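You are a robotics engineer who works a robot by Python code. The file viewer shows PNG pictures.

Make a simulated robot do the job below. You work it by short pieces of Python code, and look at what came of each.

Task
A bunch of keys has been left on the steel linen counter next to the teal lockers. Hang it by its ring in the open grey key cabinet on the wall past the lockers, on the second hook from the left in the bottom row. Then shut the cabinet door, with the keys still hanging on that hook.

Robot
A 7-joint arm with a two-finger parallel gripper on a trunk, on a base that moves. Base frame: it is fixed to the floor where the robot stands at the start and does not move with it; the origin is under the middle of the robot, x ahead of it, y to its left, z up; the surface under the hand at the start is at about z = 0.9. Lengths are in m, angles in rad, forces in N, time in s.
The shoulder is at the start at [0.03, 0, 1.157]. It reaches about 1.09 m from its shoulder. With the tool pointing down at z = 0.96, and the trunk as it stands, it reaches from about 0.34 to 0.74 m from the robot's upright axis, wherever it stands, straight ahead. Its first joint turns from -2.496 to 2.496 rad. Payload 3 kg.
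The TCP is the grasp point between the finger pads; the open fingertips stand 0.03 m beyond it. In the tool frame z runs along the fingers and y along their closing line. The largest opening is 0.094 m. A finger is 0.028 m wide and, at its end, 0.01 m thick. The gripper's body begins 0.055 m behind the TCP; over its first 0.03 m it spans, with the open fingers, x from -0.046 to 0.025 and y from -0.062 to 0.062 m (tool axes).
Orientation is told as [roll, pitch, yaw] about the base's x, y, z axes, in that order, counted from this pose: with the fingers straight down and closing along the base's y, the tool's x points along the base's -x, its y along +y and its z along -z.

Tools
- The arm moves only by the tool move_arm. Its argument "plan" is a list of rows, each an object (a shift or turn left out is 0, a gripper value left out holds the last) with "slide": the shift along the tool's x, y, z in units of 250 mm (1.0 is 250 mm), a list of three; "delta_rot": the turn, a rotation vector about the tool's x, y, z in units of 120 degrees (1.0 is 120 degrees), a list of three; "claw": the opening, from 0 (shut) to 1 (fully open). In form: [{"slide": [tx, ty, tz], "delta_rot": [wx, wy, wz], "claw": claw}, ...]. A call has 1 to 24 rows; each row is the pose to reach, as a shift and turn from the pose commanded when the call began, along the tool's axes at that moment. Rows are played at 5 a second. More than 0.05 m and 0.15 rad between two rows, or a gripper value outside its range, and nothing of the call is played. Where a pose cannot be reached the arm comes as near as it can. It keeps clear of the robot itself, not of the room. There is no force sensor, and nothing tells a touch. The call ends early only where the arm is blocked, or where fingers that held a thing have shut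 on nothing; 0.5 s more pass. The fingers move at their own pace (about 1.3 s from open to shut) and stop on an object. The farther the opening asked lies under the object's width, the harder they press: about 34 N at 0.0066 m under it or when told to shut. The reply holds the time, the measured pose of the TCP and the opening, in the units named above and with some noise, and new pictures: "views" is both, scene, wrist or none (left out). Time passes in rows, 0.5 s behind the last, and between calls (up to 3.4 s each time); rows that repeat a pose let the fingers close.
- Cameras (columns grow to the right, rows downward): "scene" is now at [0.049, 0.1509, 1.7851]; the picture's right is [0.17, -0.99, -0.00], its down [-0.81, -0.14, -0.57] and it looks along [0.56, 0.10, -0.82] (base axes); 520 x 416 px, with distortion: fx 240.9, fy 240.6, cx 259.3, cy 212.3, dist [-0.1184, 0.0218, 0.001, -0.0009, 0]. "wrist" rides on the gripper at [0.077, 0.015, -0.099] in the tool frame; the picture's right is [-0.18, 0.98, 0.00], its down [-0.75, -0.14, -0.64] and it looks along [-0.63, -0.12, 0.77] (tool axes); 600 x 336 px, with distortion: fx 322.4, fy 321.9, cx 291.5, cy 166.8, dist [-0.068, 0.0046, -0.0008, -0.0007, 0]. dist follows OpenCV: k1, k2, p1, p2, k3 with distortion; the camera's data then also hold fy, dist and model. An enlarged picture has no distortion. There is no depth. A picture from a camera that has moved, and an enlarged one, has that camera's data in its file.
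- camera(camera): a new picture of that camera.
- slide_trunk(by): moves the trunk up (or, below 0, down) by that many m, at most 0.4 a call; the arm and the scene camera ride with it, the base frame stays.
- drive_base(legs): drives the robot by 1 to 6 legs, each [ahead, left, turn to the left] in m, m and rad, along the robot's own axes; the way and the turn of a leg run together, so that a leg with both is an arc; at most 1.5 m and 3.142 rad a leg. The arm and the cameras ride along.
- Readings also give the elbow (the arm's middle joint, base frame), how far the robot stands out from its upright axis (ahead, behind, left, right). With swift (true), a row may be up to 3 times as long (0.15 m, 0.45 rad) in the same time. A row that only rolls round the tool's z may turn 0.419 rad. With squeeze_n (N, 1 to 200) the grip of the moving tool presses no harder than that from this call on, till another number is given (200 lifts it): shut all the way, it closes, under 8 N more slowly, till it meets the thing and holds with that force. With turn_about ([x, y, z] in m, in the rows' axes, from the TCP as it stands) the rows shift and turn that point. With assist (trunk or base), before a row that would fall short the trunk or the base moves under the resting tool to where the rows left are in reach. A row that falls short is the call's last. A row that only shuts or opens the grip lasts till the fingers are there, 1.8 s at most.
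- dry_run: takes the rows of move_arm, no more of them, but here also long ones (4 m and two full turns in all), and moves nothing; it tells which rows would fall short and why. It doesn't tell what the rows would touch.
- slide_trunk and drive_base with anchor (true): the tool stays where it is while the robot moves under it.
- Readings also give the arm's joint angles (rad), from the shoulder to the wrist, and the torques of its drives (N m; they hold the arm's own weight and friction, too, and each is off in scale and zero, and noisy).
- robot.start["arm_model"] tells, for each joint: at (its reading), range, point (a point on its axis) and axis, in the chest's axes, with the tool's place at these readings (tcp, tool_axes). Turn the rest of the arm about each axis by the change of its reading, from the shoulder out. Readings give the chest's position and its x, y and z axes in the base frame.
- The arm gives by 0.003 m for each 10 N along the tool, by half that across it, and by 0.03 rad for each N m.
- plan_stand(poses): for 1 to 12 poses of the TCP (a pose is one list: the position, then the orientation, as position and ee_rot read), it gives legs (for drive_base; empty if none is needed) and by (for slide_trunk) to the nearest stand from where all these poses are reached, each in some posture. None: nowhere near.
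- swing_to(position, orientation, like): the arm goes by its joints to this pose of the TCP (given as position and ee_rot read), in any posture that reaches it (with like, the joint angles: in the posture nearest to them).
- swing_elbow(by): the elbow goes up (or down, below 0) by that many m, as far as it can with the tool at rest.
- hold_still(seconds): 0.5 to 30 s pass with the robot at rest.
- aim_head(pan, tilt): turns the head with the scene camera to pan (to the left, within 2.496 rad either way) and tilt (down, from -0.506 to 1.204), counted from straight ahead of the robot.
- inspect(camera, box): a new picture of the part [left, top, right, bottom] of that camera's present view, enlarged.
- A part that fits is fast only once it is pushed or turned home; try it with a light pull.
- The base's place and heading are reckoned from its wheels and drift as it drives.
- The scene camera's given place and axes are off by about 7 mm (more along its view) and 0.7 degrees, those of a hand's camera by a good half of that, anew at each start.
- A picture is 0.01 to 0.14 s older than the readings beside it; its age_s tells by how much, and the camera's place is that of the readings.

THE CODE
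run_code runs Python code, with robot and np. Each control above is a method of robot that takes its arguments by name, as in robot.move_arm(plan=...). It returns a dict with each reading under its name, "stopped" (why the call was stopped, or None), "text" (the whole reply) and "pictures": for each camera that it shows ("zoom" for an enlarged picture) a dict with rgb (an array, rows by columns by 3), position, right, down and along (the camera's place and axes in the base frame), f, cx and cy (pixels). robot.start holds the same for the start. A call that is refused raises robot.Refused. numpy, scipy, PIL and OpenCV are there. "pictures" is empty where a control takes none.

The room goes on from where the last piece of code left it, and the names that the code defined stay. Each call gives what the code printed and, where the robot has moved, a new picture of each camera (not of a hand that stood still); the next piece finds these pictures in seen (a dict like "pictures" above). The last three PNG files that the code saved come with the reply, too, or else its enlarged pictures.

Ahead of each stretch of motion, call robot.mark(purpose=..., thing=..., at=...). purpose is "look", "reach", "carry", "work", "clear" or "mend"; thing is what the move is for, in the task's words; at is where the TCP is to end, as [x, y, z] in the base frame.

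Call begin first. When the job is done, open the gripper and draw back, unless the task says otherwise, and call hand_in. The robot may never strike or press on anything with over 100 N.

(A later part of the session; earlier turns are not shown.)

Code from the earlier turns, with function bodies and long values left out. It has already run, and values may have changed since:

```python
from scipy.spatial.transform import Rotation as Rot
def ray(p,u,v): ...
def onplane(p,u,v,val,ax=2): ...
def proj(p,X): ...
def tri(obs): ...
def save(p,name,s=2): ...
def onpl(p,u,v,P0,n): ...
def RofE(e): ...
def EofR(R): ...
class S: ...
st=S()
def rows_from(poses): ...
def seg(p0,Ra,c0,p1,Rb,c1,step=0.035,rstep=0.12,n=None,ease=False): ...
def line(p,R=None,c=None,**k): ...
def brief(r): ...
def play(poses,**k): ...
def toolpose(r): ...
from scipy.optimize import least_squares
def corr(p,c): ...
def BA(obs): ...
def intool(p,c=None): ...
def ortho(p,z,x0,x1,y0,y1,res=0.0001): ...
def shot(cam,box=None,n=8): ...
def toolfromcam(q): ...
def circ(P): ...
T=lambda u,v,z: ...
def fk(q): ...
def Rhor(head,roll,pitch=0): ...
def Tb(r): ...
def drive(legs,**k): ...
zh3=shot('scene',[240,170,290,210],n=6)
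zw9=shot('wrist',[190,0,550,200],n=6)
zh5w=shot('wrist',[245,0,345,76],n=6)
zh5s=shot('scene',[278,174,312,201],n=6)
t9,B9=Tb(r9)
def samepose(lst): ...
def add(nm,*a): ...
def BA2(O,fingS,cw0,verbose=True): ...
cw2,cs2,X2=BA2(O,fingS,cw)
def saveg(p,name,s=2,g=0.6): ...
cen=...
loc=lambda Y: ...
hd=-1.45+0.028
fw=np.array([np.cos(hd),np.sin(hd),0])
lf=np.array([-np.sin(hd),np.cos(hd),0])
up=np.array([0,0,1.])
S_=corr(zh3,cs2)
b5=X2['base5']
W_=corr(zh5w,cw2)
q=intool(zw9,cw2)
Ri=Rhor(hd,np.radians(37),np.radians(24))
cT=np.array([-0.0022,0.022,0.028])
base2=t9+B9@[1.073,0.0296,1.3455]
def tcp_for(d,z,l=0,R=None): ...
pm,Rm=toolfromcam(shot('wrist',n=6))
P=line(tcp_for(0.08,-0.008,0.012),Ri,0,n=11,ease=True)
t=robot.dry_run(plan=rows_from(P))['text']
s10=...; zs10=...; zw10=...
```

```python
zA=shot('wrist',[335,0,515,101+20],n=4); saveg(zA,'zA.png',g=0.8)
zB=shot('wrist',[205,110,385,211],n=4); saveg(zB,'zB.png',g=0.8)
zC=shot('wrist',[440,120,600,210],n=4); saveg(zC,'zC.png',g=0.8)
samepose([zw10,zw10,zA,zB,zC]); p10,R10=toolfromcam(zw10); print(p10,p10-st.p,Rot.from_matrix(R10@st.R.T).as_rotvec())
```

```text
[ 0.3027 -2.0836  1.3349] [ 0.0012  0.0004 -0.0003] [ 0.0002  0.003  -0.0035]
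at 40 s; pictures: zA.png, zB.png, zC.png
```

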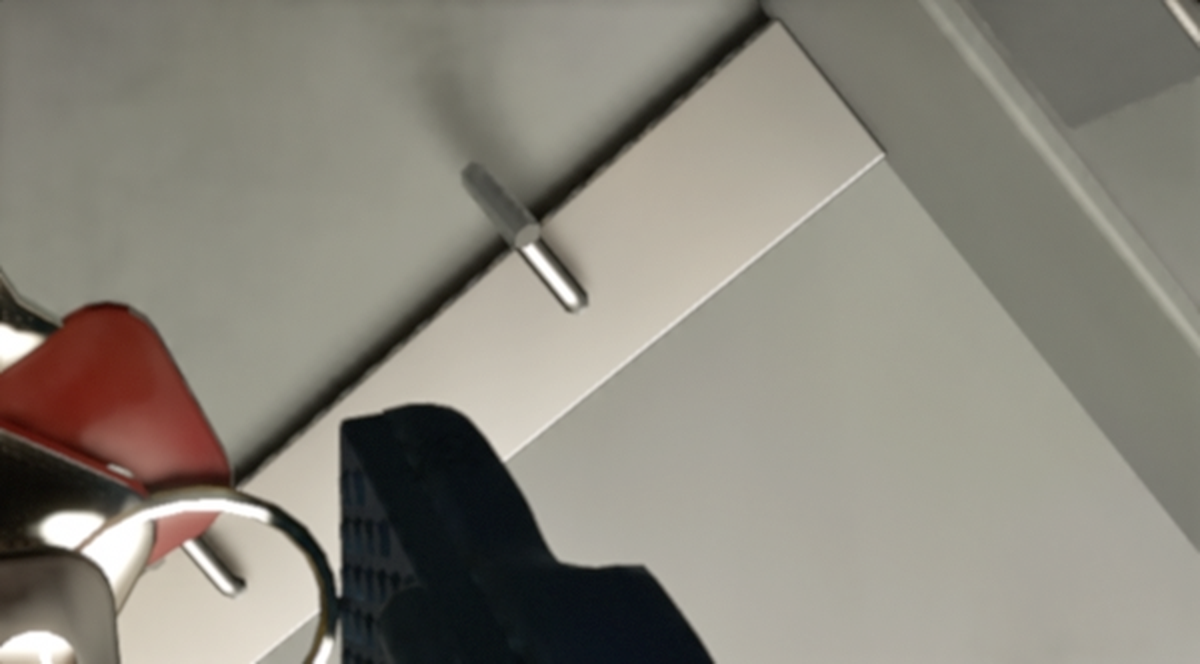

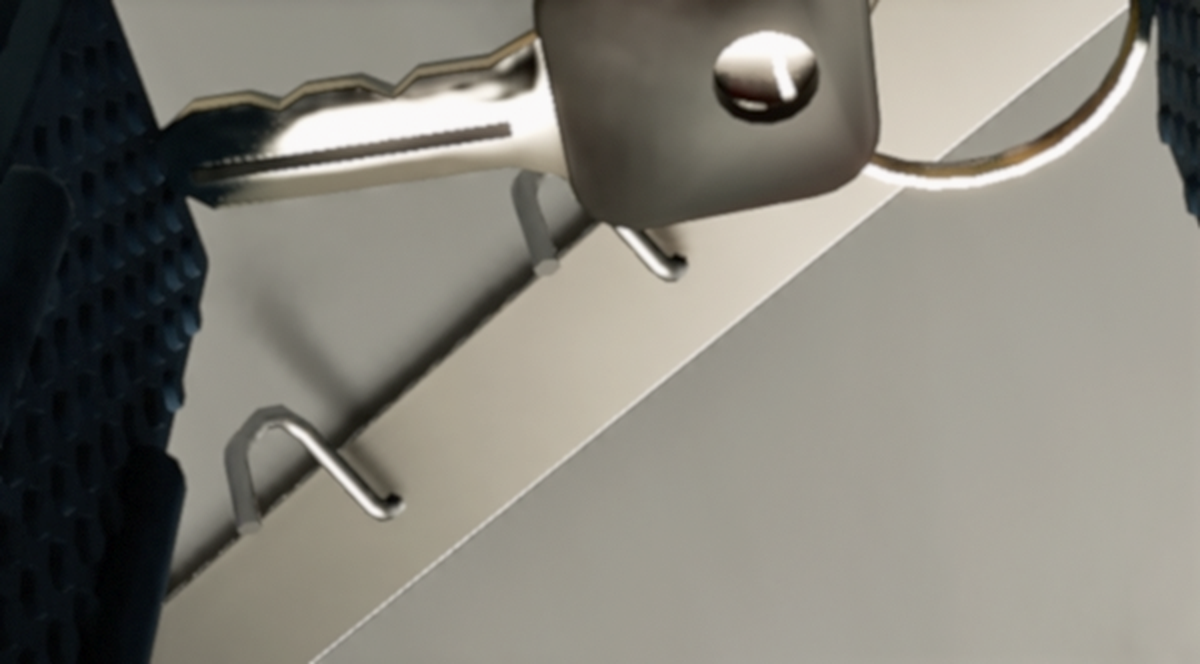

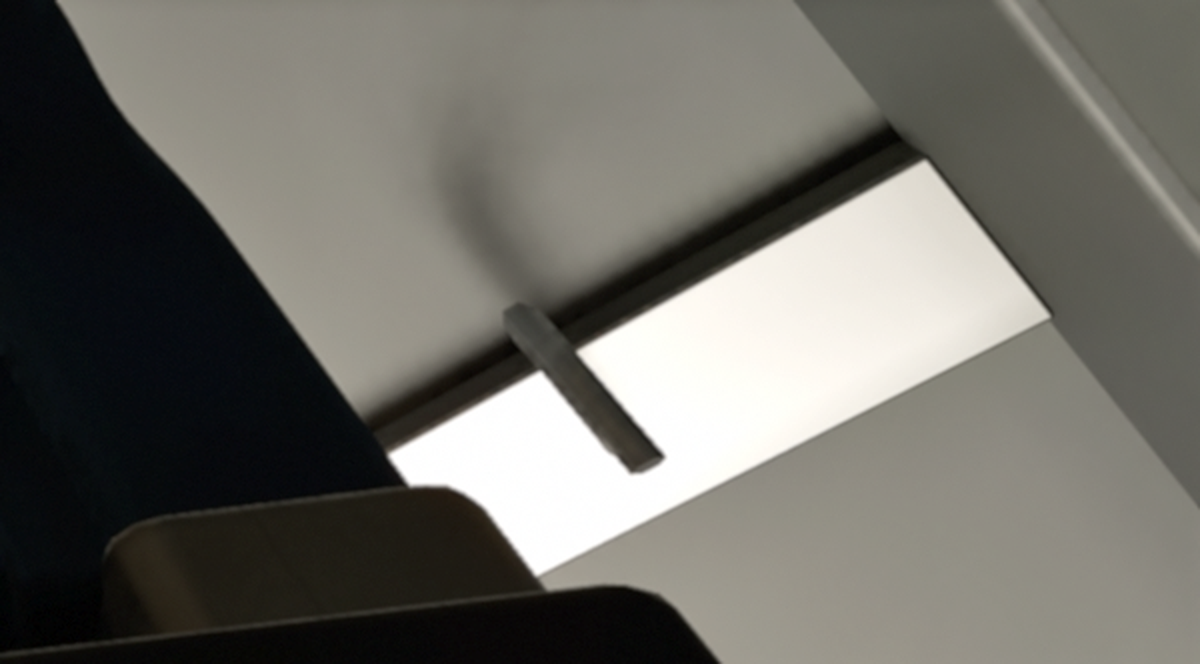

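```python
def fitgrid(ob,c,sp=0.0526,rowh=0.110,prior=True):
    def unpack(x):
        Rg_=Rot.from_rotvec(x[3:6]).as_matrix(); return x[:3],Rg_@fw,Rg_@lf,Rg_@up
    def f(x):
        b,F_,L_,U_=unpack(x); shape=dict(base=(0,0),top=(x[8],-0.0003),tip=(x[6],x[7]),railB=(0,-x[9]),railT=(0,x[9]))
        res=[x[3:6]/0.015,[(x[6]-0.026)/0.002,(x[7]+0.011)/0.002,(x[8]-0.004)/0.001,(x[9]-0.01)/0.001,(x[10]-0.03)/0.003]]
        for pp,k,row,what,u,v in ob:
            d,z=shape[what]; l=(2-k)*sp if k>0 else sp+x[10]
            res.append((proj(corr(pp,c),b-F_*d+U_*(z+row*rowh)+L_*l)-[u/2,v/2])/pp['f']/0.0015)
        return np.concatenate(res)
    s=least_squares(f,np.r_[base2,0,0,0,0.026,-0.011,0.004,0.01,0.03],x_scale=0.001); print('cost',s.cost,s.x)
    return unpack(s.x)
ob=[(zA,1,0,'tip',527,236),(zA,1,0,'top',577,301),(zA,2,0,'top',233,588),(zB,3,0,'tip',547,268),(zB,3,0,'top',671,272),(zB,3,0,'base',679,264),(zB,4,0,'tip',250,526),(zB,4,0,'top',383,512),(zB,4,0,'base',395,503),(zA,0,0,'railB',777,20),(zA,0,0,'railT',885,157),(zC,1,1,'tip',647,464),(zC,0,1,'railB',926,157),(zC,0,1,'railT',1051,318)]
b_,F_,L_,U_=fitgrid(ob,cw2); print('shift d,l,z',-(b_-base2)@fw,(b_-base2)@lf,(b_-base2)[2])
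W_=corr(zB,cw2)
for (u,v) in[(395,503),(383,512),(305,433),(278,413),(255,420),(233,455),(250,526)]:
    Y=onpl(W_,u/2,v/2,b_-2*0.0526*L_,L_)-b_; print(round(-Y@F_,4),round(Y@U_,4))
W_=corr(zw10,cw2)
for nm,(u,v,d) in dict(fl1=(270,0,.048),fl2=(0,357,.048),j1=(410,0,-.003),j2=(240,215,-.003)).items():
    Y=onpl(W_,u/2,v/2,b_-F_*d,F_)-b_; print(nm,Y@L_,Y@U_)
print('scene x wrist',[ (lambda t:(-(t[0]-b_)@F_,(t[0]-b_)@L_,(t[0]-b_)@U_,t[1]))(tri([(corr(zs10,cs2),a/2,b/2),(corr(pp,cw2),u/2,v/2)])) for a,b,pp,u,v in[(256,357,zA,527,236),(777,332,zB,547,268)]])
print(circ([onplane(intool(zw10,cw2),u/2,v/2,0.028) for u,v in[(620,342),(680,366),(713,430),(690,490),(650,521),(600,533),(560,528)]]))
C=p10+R10@cT-b_; print('ring',-C@F_,C@L_,C@U_)
```

```text
cost 1.5172684841374695 [ 0.3239 -2.1957  1.3446  0.0005  0.     -0.0026  0.026  -0.0111  0.0035
  0.0097  0.0325]
shift d,l,z -0.0020962093819452124 0.0013140728363459496 -0.000948210672437888
0.0003 0.0001
0.0037 -0.0003
0.0044 -0.0146
0.0058 -0.0188
0.0105 -0.0201
0.0187 -0.0187
0.0258 -0.0112
fl1 0.00918295595891874 -0.08509140769938874
fl2 -0.06686237214833365 -0.08453808731677377
j1 0.016595313285359785 -0.08403445703754951
j2 -0.034764695134079475 -0.08253793235893486
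scene x wrist [(np.float64(0.025882562804347344), np.float64(0.05212163860486614), np.float64(-0.010971309444589758), [0.0004, 0.0004]), (np.float64(0.024781986397380867), np.float64(-0.05314769294482704), np.float64(-0.010941591689163388), [0.0002, 0.0002])]
(array([-0.002 ,  0.0219]), np.float64(0.01340770772188316))
ring 0.08233330541770516 0.011599066226723565 -0.007493036706180876
at 40 s; pictures: none, as the robot has not moved
```

```python
base2=b_; fw,lf=F_,L_
off=p10-st.p
def goring(pts,R=None,c=0):
    R=Ri if R is None else R
    return [(tcp_for(d,z,l,R)-off,R,c) for d,z,l in pts]
P=goring([(0.072,-0.008,0.009),(0.057,-0.009,0.005),(0.044,-0.0105,0.0018),(0.036,-0.0115,0)])
r=play(P); r11=r
zw11=shot('wrist',[190,10,500,184],n=8); saveg(zw11,'zw11.png',g=0.8)
zR=shot('wrist',[300,75,420,142],n=4); saveg(zR,'zR.png',g=0.8)
samepose([zw11,zw11,zR]); p11,R11=toolfromcam(zw11); C=p11+R11@cT-b_; print('ring',-C@F_,C@L_,C@U_)
print('tip pred',2*proj(corr(zR,cw2),b_-F_*0.026-U_*0.0111))
```

```text
stopped None; time 42.3; position [0.3016, -2.1312, 1.3322]; ee_rot [0.931, -0.822, -2.5]; gripper_width 0.069; joint angles [0.049, 0.314, -0.028, 0.244, 0.478, 0.024, 0.187]; joint torques [0.86, -22.23, 0.52, -8.17, 0.19, -1.35, 0.23]; elbow [0.2474, -1.7011, 1.5094]; robot x, y, heading [0.1945, -1.2498, -1.444]; chest position [0.194, -1.2564, 1.2421]; 
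cmd [ 0.2967 -2.1316  1.3311] err [0.0049 0.0004 0.0011] rot err [-0.001   0.0046 -0.0042]
ring 0.0348284164380424 0.002320153805919461 -0.010977580167886742
tip pred [471.5807 381.0174]
at 42 s; pictures: scene, wrist, zw11.png, zR.png
```

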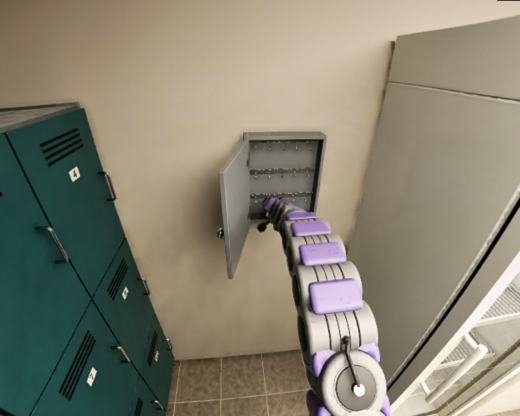

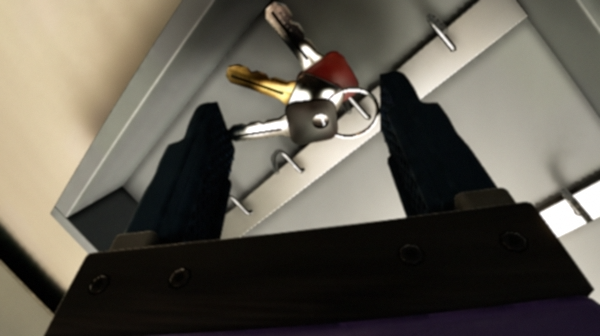

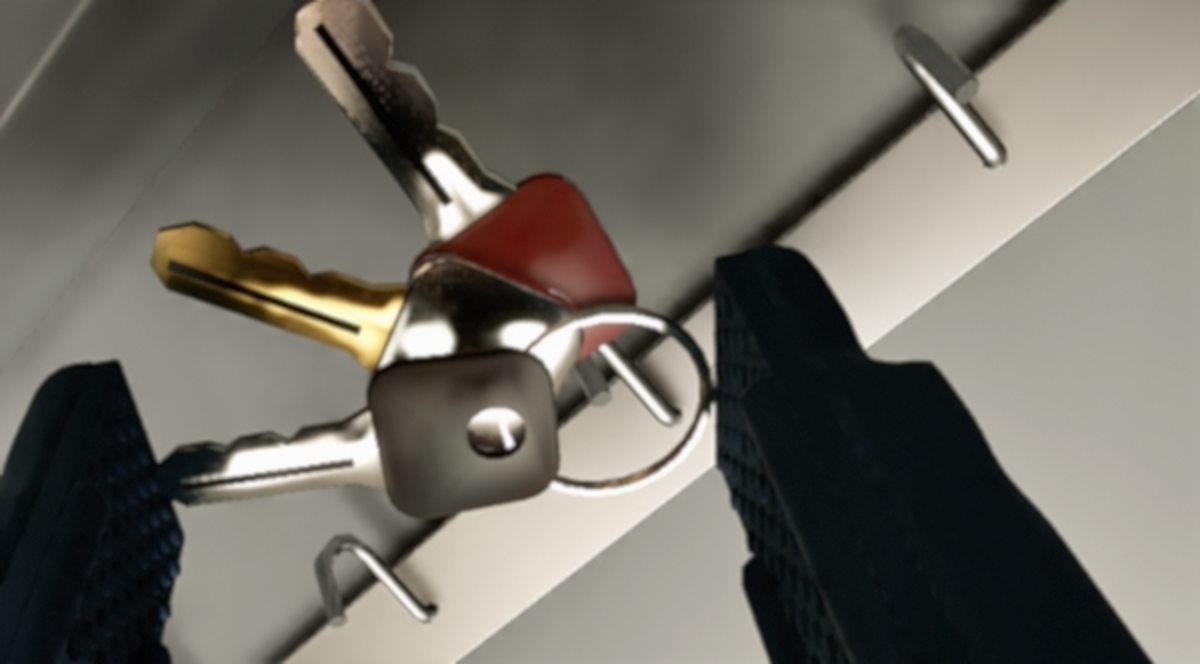

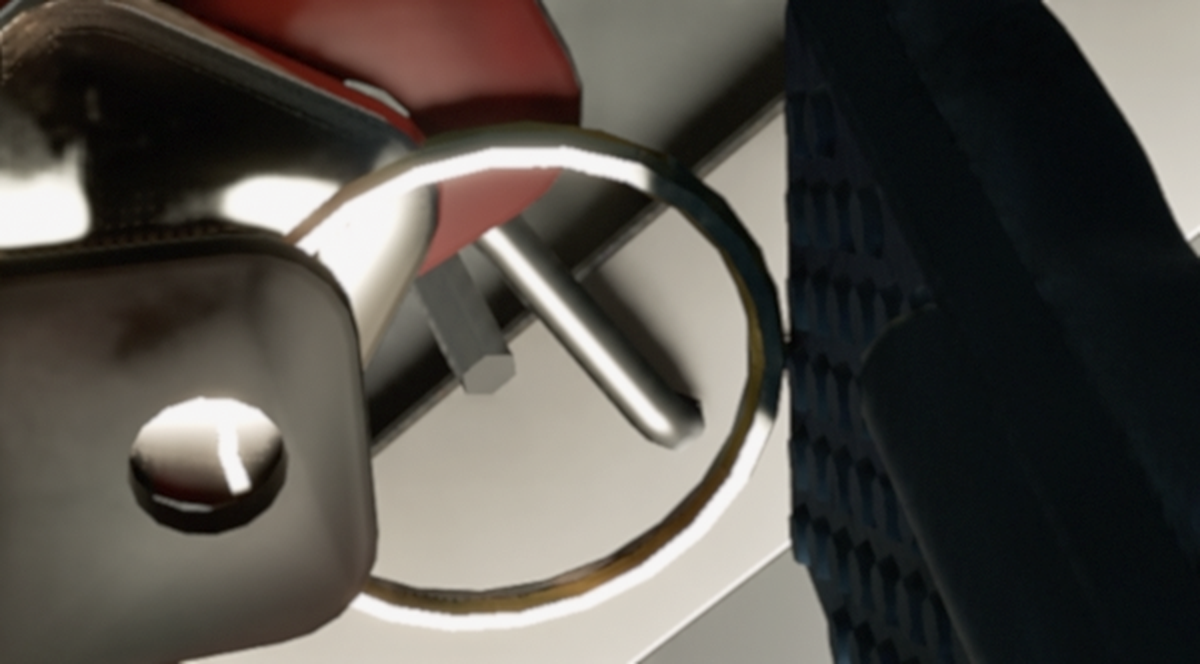

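```python
ob=[(zw11,1,0,'tip',966,90),(zw11,1,0,'top',996,157),(zR,2,0,'tip',490,374),(zR,2,0,'top',670,430),(zR,2,0,'base',687,415),(zw11,3,0,'tip',338,620),(zw11,3,0,'top',424,616),(zw11,3,0,'base',432,609)]
b_,F_,L_,U_=fitgrid(ob,cw2); print('shift d,l,z',-(b_-base2)@fw,(b_-base2)@lf,(b_-base2)[2])
if np.linalg.norm(b_-base2)<0.003:
    base2=b_; off=p11-st.p
    P=goring([(0.0315,-0.0135,0.0003),(0.028,-0.0155,0),(0.0245,-0.018,0),(0.0215,-0.021,0),(0.0195,-0.024,0),(0.0188,-0.0265,0)])
    r=play(P); r12=r
    zw12=shot('wrist',[150,0,500,196],n=8); saveg(zw12,'zw12.png',g=0.7)
    zR=shot('wrist',[300,85,420,152],n=4); saveg(zR,'zR.png',g=0.8)
    samepose([zw12,zw12,zR]); p12,R12=toolfromcam(zw12); C=p12+R12@cT-b_; print('ring',-C@F_,C@L_,C@U_)
    print('tip pred',2*proj(corr(zR,cw2),b_-F_*0.026-U_*0.0111))
```

```text
cost 1.8258773963885144 [ 0.3248 -2.1961  1.3447 -0.0026  0.0004 -0.0001  0.0261 -0.011   0.0041
  0.01    0.03  ]
shift d,l,z -0.0005715414392870827 0.0008548188022586961 0.00019337778165606778
stopped None; time 43.7; position [0.3016, -2.1471, 1.3185]; ee_rot [0.941, -0.821, -2.506]; gripper_width 0.0689; joint angles [0.082, 0.34, -0.051, 0.216, 0.36, 0.031, 0.328]; joint torques [0.39, -16.29, -0.44, -1.4, 0.23, 1.38, 0.22]; elbow [0.2437, -1.7208, 1.4895]; robot x, y, heading [0.1945, -1.2499, -1.444]; chest position [0.1938, -1.2562, 1.2422]; 
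cmd [ 0.2977 -2.1483  1.3156] err [0.0039 0.0012 0.0029] rot err [-0.0059 -0.0003 -0.0029]
ring 0.019671604971013935 -0.0024501137573350934 -0.02449023528260317
tip pred [704.221  518.2976]
at 44 s; pictures: scene, wrist, zw12.png, zR.png
```

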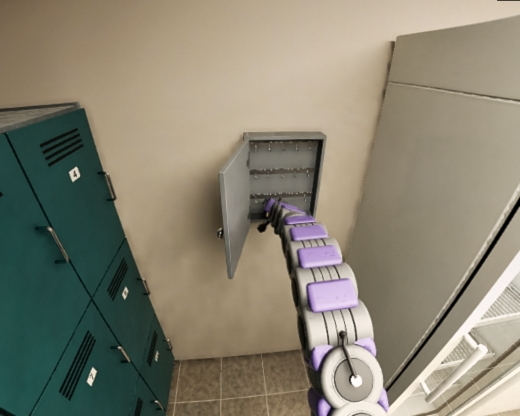

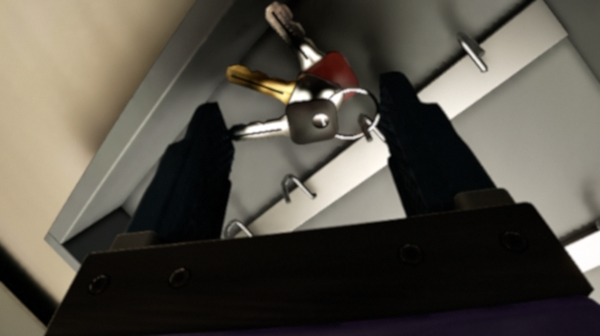

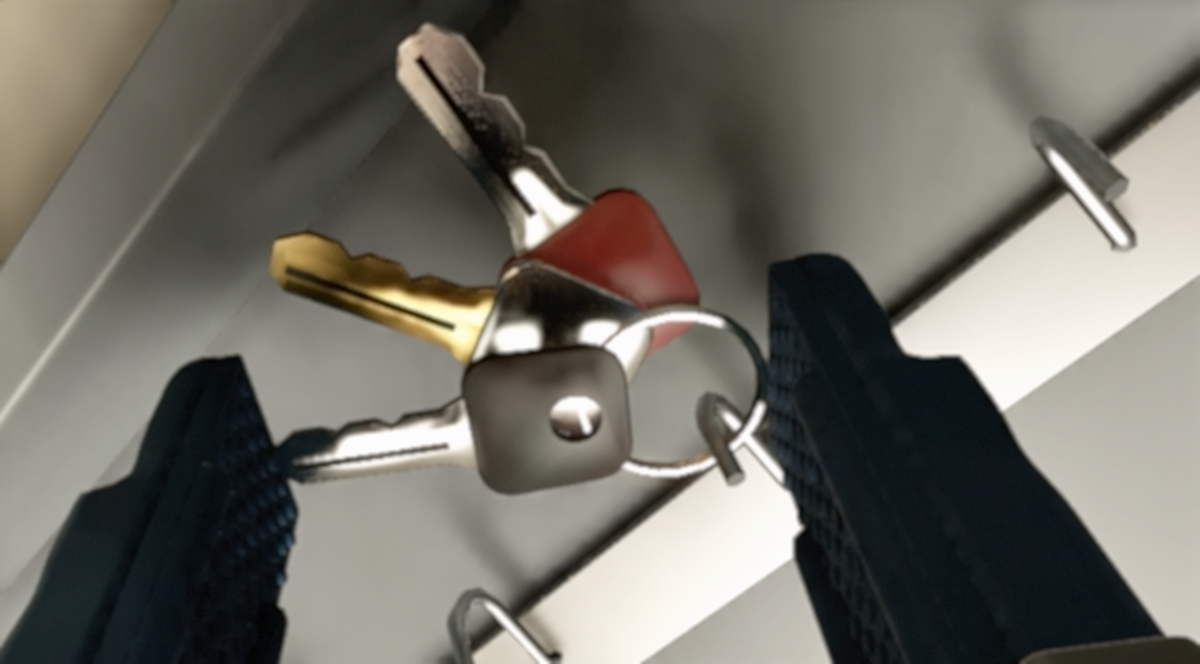

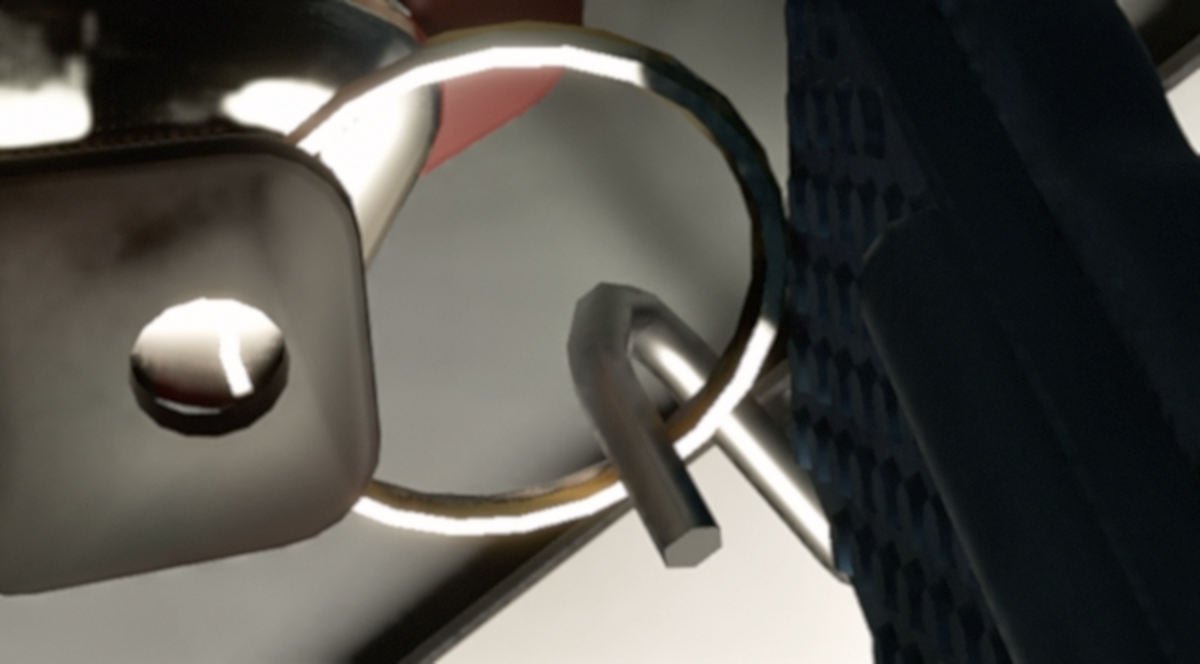

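```python
P=goring([(0.021,-0.0255,-0.0008)]*2)+goring([(0.021,-0.0255,-0.0008)]*3,c=0.85)
robot.mark(purpose='clear',thing='bunch of keys',at=(P[-1][0]-Ri[:,2]*0.06).tolist())
r=play(P); r13=r
zw13=shot('wrist',[150,0,500,196],n=4); saveg(zw13,'zw13.png',g=0.7)
```

```text
stopped None; time 45.0; position [0.2983, -2.1476, 1.3177]; ee_rot [0.933, -0.821, -2.493]; gripper_width 0.0798; joint angles [0.113, 0.339, -0.072, 0.218, 0.487, 0.035, 0.218]; joint torques [0.14, -22.64, 0.98, -7.5, 0.19, -1.1, 0.37]; elbow [0.2412, -1.7179, 1.4907]; robot x, y, heading [0.1945, -1.2498, -1.444]; chest position [0.1939, -1.2565, 1.2421]; 
cmd [ 0.2965 -2.1462  1.3167] err [ 0.0018 -0.0014  0.001 ] rot err [-0.0015  0.003   0.0042]
at 45 s; pictures: scene, wrist, zw13.png
```

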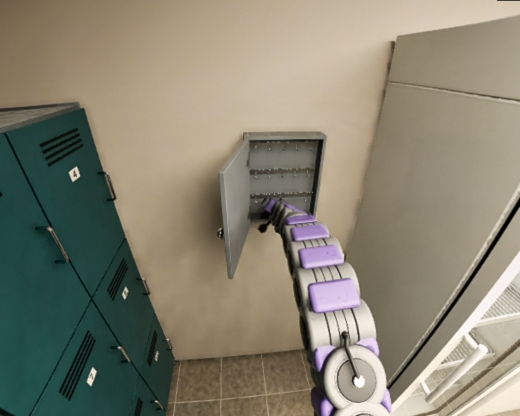

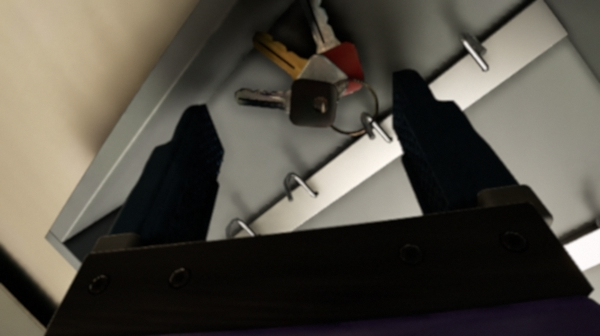

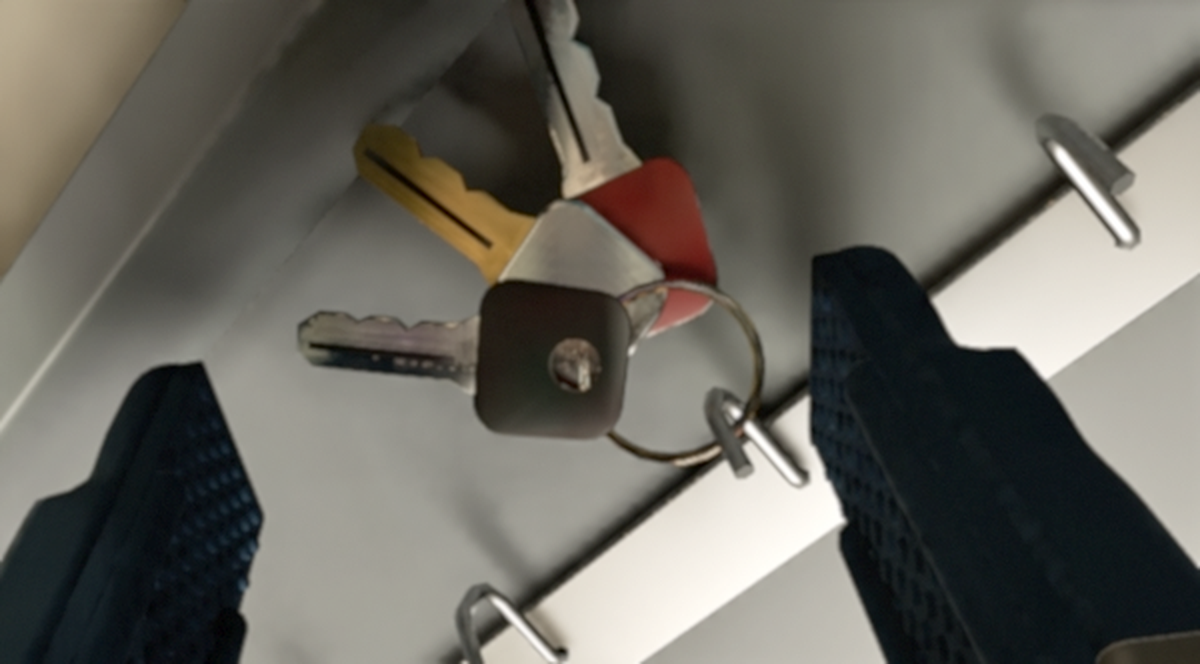

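```python
zq=shot('wrist',[215,0,420,150],n=4); saveg(zq,'zq.png',g=0.6)
P=goring([(0.029,-0.024,0),(0.045,-0.021,0),(0.07,-0.018,0),(0.09,-0.016,0)],c=0.85)
r=play(P); r14=r
zw14=shot('wrist',[255,20,435,140],n=6); saveg(zw14,'zw14.png',g=0.7)
u,v=proj(corr(s10,cs2),base2-fw*0.015-up*0.04)
zs14=shot('scene',[int(u-20),int(v-16),int(u+20),int(v+16)],n=4); saveg(zs14,'zs14.png',g=0.8)
```

```text
stopped None; time 46.8; position [0.29, -2.078, 1.3277]; ee_rot [0.935, -0.822, -2.494]; gripper_width 0.0798; joint angles [0.613, 0.236, -0.48, 0.264, 1.962, 0.061, -0.665]; joint torques [0.22, -13.64, 9.35, -5.5, 0.48, -0.63, 0.28]; elbow [0.2609, -1.6501, 1.5036]; robot x, y, heading [0.1945, -1.2498, -1.444]; chest position [0.1938, -1.2559, 1.242]; 
cmd [ 0.2873 -2.0778  1.3262] err [ 0.0027 -0.0002  0.0015] rot err [-0.0032  0.0029  0.0047]
at 47 s; pictures: scene, wrist, zq.png, zw14.png, zs14.png
```

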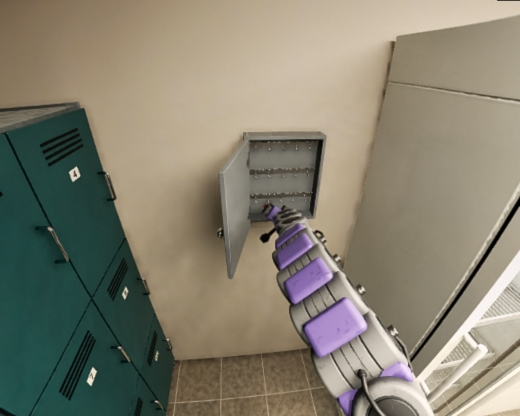

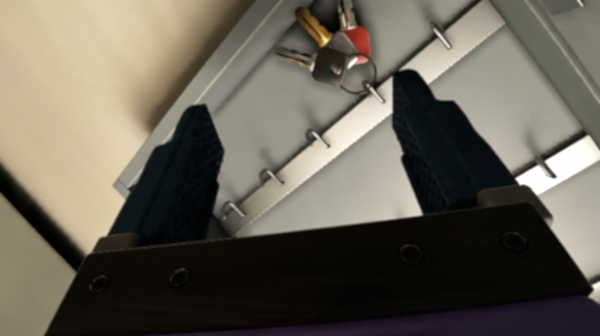

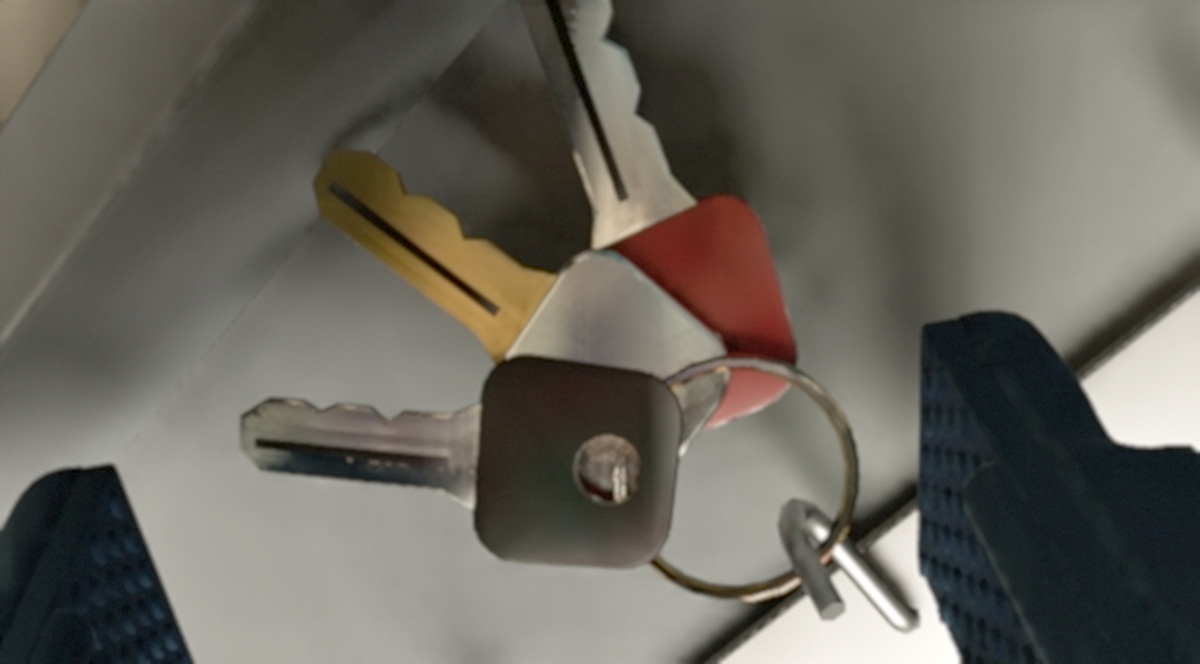

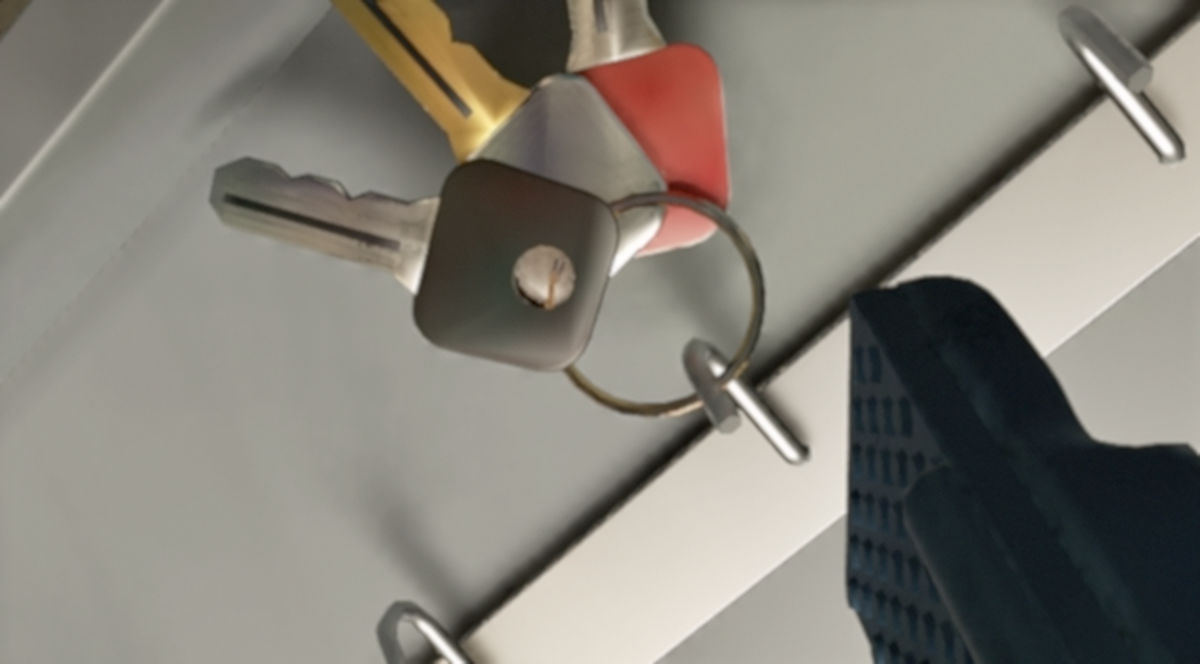

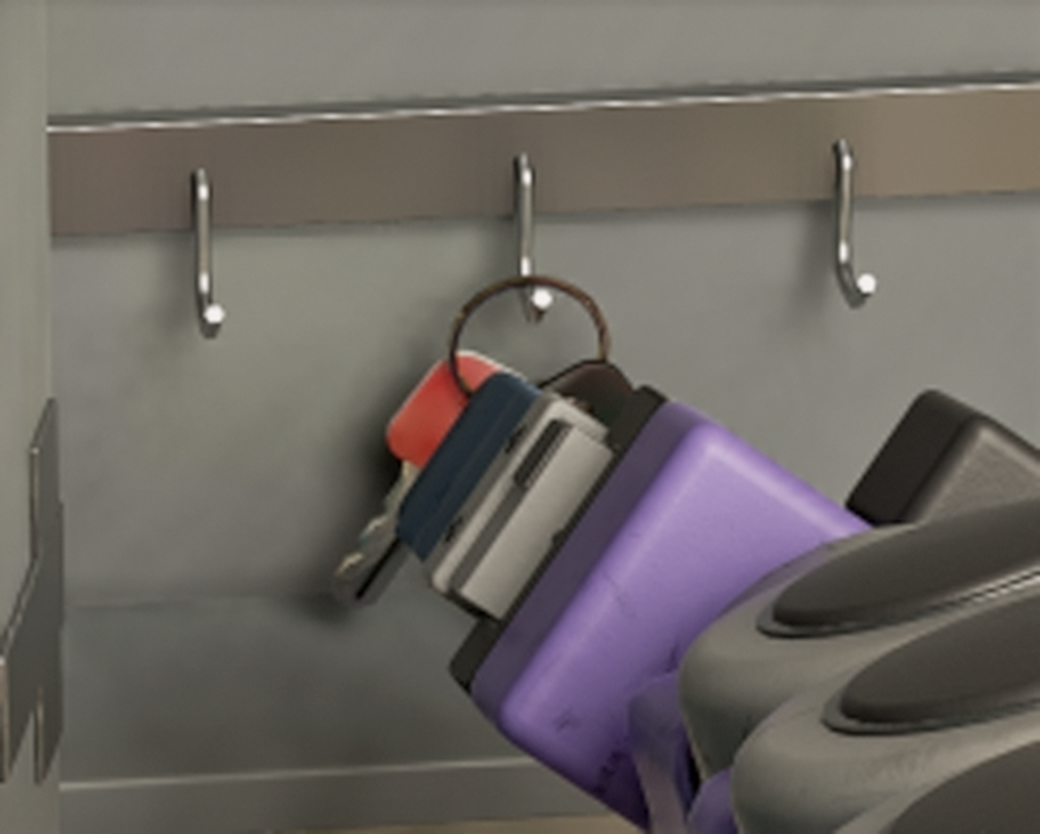

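```python
zt=shot('wrist',[262,0,362,56],n=4); saveg(zt,'zt.png',g=0.7)
zu=shot('wrist',[335,62,405,104],n=4); saveg(zu,'zu.png',g=0.7)
samepose([zw14,zt,zu])
rel=lambda Y,b=None:np.array([-(Y-(base2 if b is None else b))@fw,(Y-(base2 if b is None else b))@lf,(Y-(base2 if b is None else b))[2]])
S_=corr(zs14,cs2); W_=corr(zw14,cw2); Q_=corr(zq,cw2)
tp=tri([(S_,541/2,299/2),(W_,730/2,425/2)])[0]; print('hook tip',rel(tp))
# ring fit: centre + normal, radius of wire centre 0.0127
ringobs=[(S_,[(455,340),(470,305),(500,286),(535,279),(570,287),(595,310),(605,345),(456,375)]),(W_,[(625,205),(680,199),(730,225),(758,280),(750,340),(725,378),(690,403),(650,410),(605,399),(575,375)]),(Q_,[(690,371),(750,363),(810,386),(845,440),(850,500),(828,553),(780,586),(720,592),(670,570)])]
def fr(x):
    c=x[:3]; n_=fw+x[3]*lf+x[4]*up; n_/=np.linalg.norm(n_); res=[]
    for i,(pp,L) in enumerate(ringobs):
        pp=dict(pp); tu=[(541,299),(730,425),(831,610)][i]; o,d=ray(pp,tu[0]/2,tu[1]/2); T_=base2-fw*0.026-up*0.011
        pp['position']=o+(T_-o)-d*((T_-o)@d)
        for u,v in L: res.append(np.linalg.norm(onpl(pp,u/2,v/2,c,n_)-c)-x[5])
    return np.array(res)*1000
s=least_squares(fr,np.r_[base2-fw*0.014-up*0.027,0,0,0.0127],x_scale=0.001); print(s.cost,rel(s.x[:3]),s.x[3:])
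print('gT',rel(tri([(Q_,255/2,441/2),(W_,223/2,196/2)])[0]),'hole',rel(tri([(Q_,606/2,468/2),(W_,544/2,277/2)])[0]))
```

```text
hook tip [ 0.0273 -0.001  -0.0103]
5.738623299665363 [ 0.0157 -0.0001 -0.0266] [-0.1785 -0.1675  0.0124]
gT [ 0.0683 -0.0154 -0.0589] hole [ 0.0517 -0.0007 -0.036 ]
at 47 s; pictures: zt.png, zu.png
```

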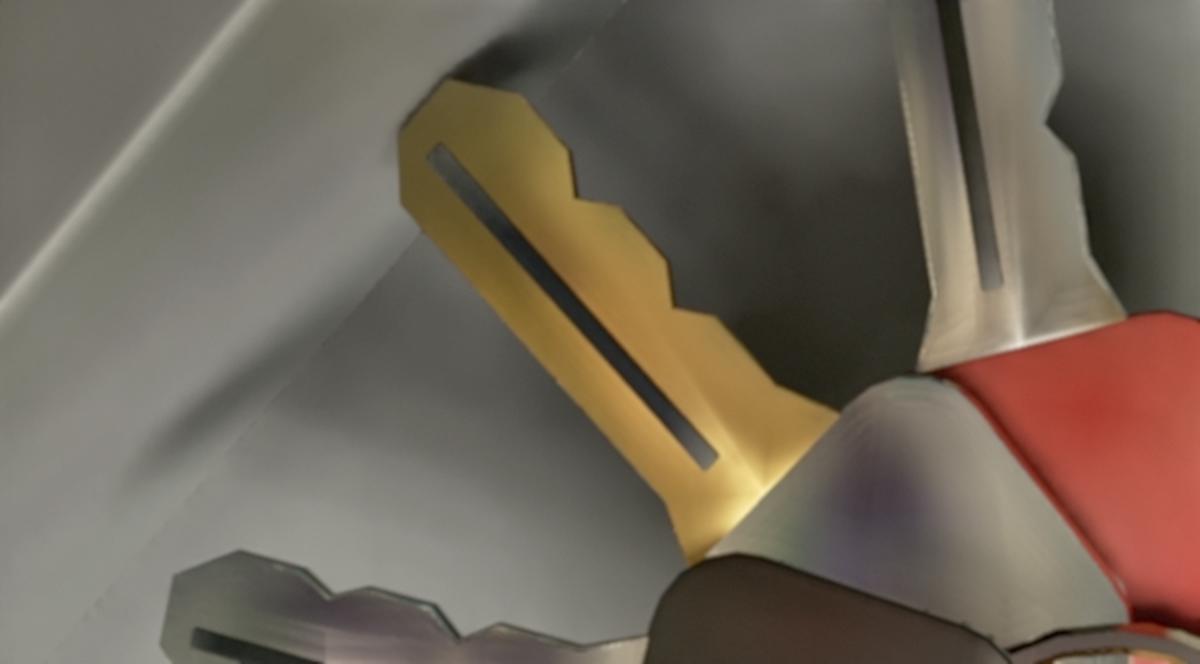

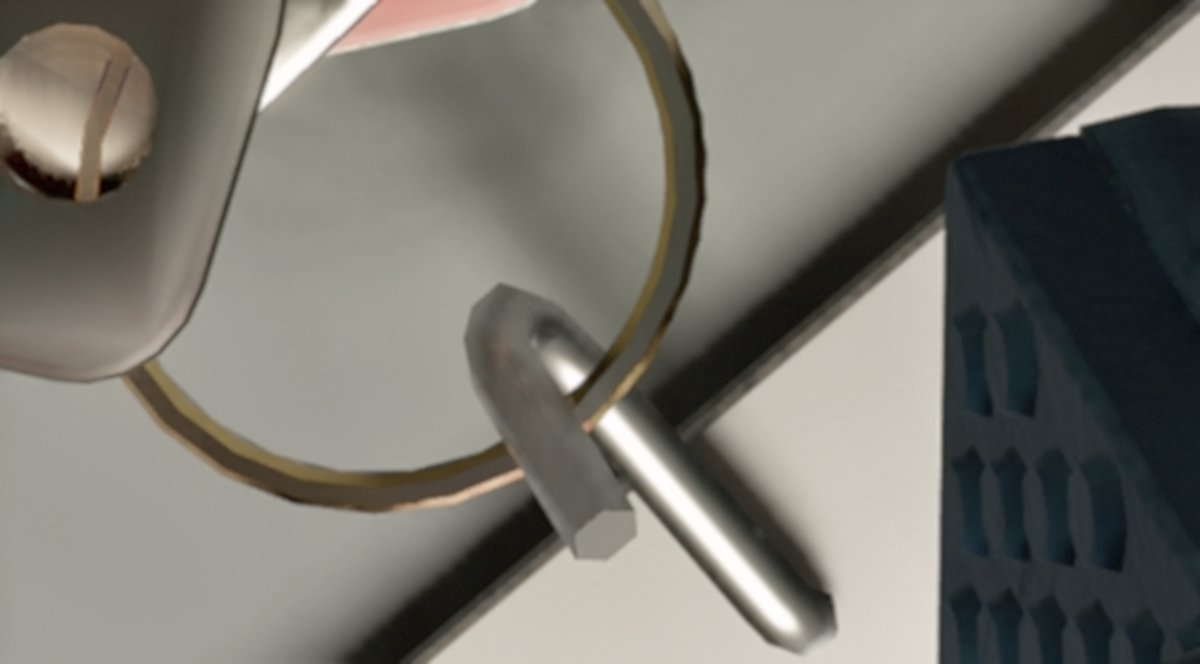

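```python
q=intool(zw10,cw2)
zb_,zm_,zr_=0.0265,0.029,0.0315
M={k:onplane(q,u/2,v/2,z)-cT for k,(u,v,z) in dict(gT0=(180,523,zb_),gT1=(353,501,zb_),gM0=(170,302,zm_),gM1=(360,370,zm_),gB0=(319,65,zr_),gB1=(446,242,zr_),hole=(496,471,0.0255)).items()}
print(M)
def fitpose(ob,ringob,tip):
    T_=base2-fw*0.026-up*0.011
    o,d=ray(corr(tip[0],cw2),tip[1]/2,tip[2]/2); sh=(T_-o)-d*((T_-o)@d); print('shift',sh)
    def cam(p):
        p=corr(p,cw2); p['position']=p['position']+sh; return p
    def f(x):
        R=Rot.from_rotvec(x[3:]).as_matrix()@Ri; res=[]
        for k,p,u,v in ob: res+=list((proj(cam(p),x[:3]+R@M[k])-[u/2,v/2])/p['f']/0.001)
        for p,L in ringob:
            for u,v in L: res.append((np.linalg.norm(onpl(cam(p),u/2,v/2,x[:3],R[:,2])-x[:3])-0.0126)/0.0002)
        return np.array(res)
    s=least_squares(f,np.r_[base2-fw*0.014-up*0.027,lf*-0.4],x_scale=0.001)
    R=Rot.from_rotvec(s.x[3:]).as_matrix()@Ri; c=s.x[:3]; print('cost',s.cost,'centre',rel(c),'normal',R[:,2]@fw,R[:,2]@lf,R[2,2])
    for nm,a in(('black',0),('yellow',31.5),('red',63.3)):
        a=np.radians(a); print(nm,rel(c+R@[0.057*np.sin(a),-0.057*np.cos(a),0.0025*a/0.55-0.0005]))
    a=np.radians(31.5); print('ring top',rel(c-R@[0.0126*np.sin(a),-0.0126*np.cos(a),0]))
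fitpose([('gT0',zq,255,441),('gT1',zq,450,457),('gM0',zq,331,187),('gM1',zq,496,313),('gB1',zq,622,198),('hole',zq,606,468)],[(zq,ringobs[2][1])],(zq,831,610))
fitpose([('gT0',zw14,223,196),('gT1',zw14,399,247),('gM0',zt,433,149),('gM1',zt,714,464),('gB1',zt,991,289),('hole',zw14,544,277)],[(zw14,ringobs[1][1])],(zu,604,535))
print('yellow tip on floor plane',rel(onplane(corr(zt,cw2),424/2,104/2,base2[2]-0.0835)))
print('junction',rel(onplane(corr(zt,cw2),400/2,255/2,base2[2]-0.0835)),'front',rel(onplane(corr(zt,cw2),125/2,155/2,base2[2]-0.0835)))
print('red tip scene',[rel(onpl(S_,347/2,597/2,base2-fw*d,fw)) for d in(0,0.01,0.02)])
```

```text
{'gT0': array([-0.0006, -0.0548, -0.0015]), 'gT1': array([-0.0013, -0.0322, -0.0015]), 'gM0': array([ 0.0275, -0.0478,  0.001 ]), 'gM1': array([ 0.0151, -0.028 ,  0.001 ]), 'gB0': array([ 0.0483, -0.0257,  0.0035]), 'gB1': array([ 0.0277, -0.0156,  0.0035]), 'hole': array([ 0.0004, -0.0138, -0.0025])}
shift [ 0.0004 -0.0003 -0.0014]
cost 37.8693838025774 centre [ 0.0137 -0.0016 -0.0266] normal 0.9961247259296963 -0.0879015434151061 0.0024571540538456376
black [ 0.0175 -0.04   -0.0686]
yellow [ 0.0126 -0.0128 -0.0826]
red [ 0.0073  0.018  -0.08  ]
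ring top [ 0.0136  0.0009 -0.0143]
shift [ 0.0007 -0.0001 -0.0008]
cost 6.093652558802092 centre [ 0.0131  0.0002 -0.0271] normal 0.9928580792921797 -0.0680373816912448 -0.09851400431696436
black [ 0.0204 -0.0293 -0.0754]
yellow [ 0.0167  0.0003 -0.0841]
red [ 0.0113  0.03   -0.0759]
ring top [ 0.0119  0.0001 -0.0146]
yellow tip on floor plane [ 0.016  -0.001  -0.0835]
junction [-0.0034 -0.011  -0.0835] front [ 0.0522 -0.0073 -0.0835]
red tip scene [array([ 0.    ,  0.0254, -0.0818]), array([ 0.01  ,  0.0266, -0.0755]), array([ 0.02  ,  0.0278, -0.0692])]
at 47 s; pictures: none, as the robot has not moved
```

```python
zd=shot('scene',[165,122,370,286],n=6); saveg(zd,'zd.png',g=0.9)
zd2=shot('scene',[212,125,282,181],n=3); saveg(zd2,'zd2.png',g=0.9)
zd3=shot('wrist',[470,0,600,170],n=3); saveg(zd3,'zd3.png',g=0.8)
samepose([zd,zd,zd2])
```

```text
at 47 s; pictures: zd.png, zd2.png, zd3.png
```

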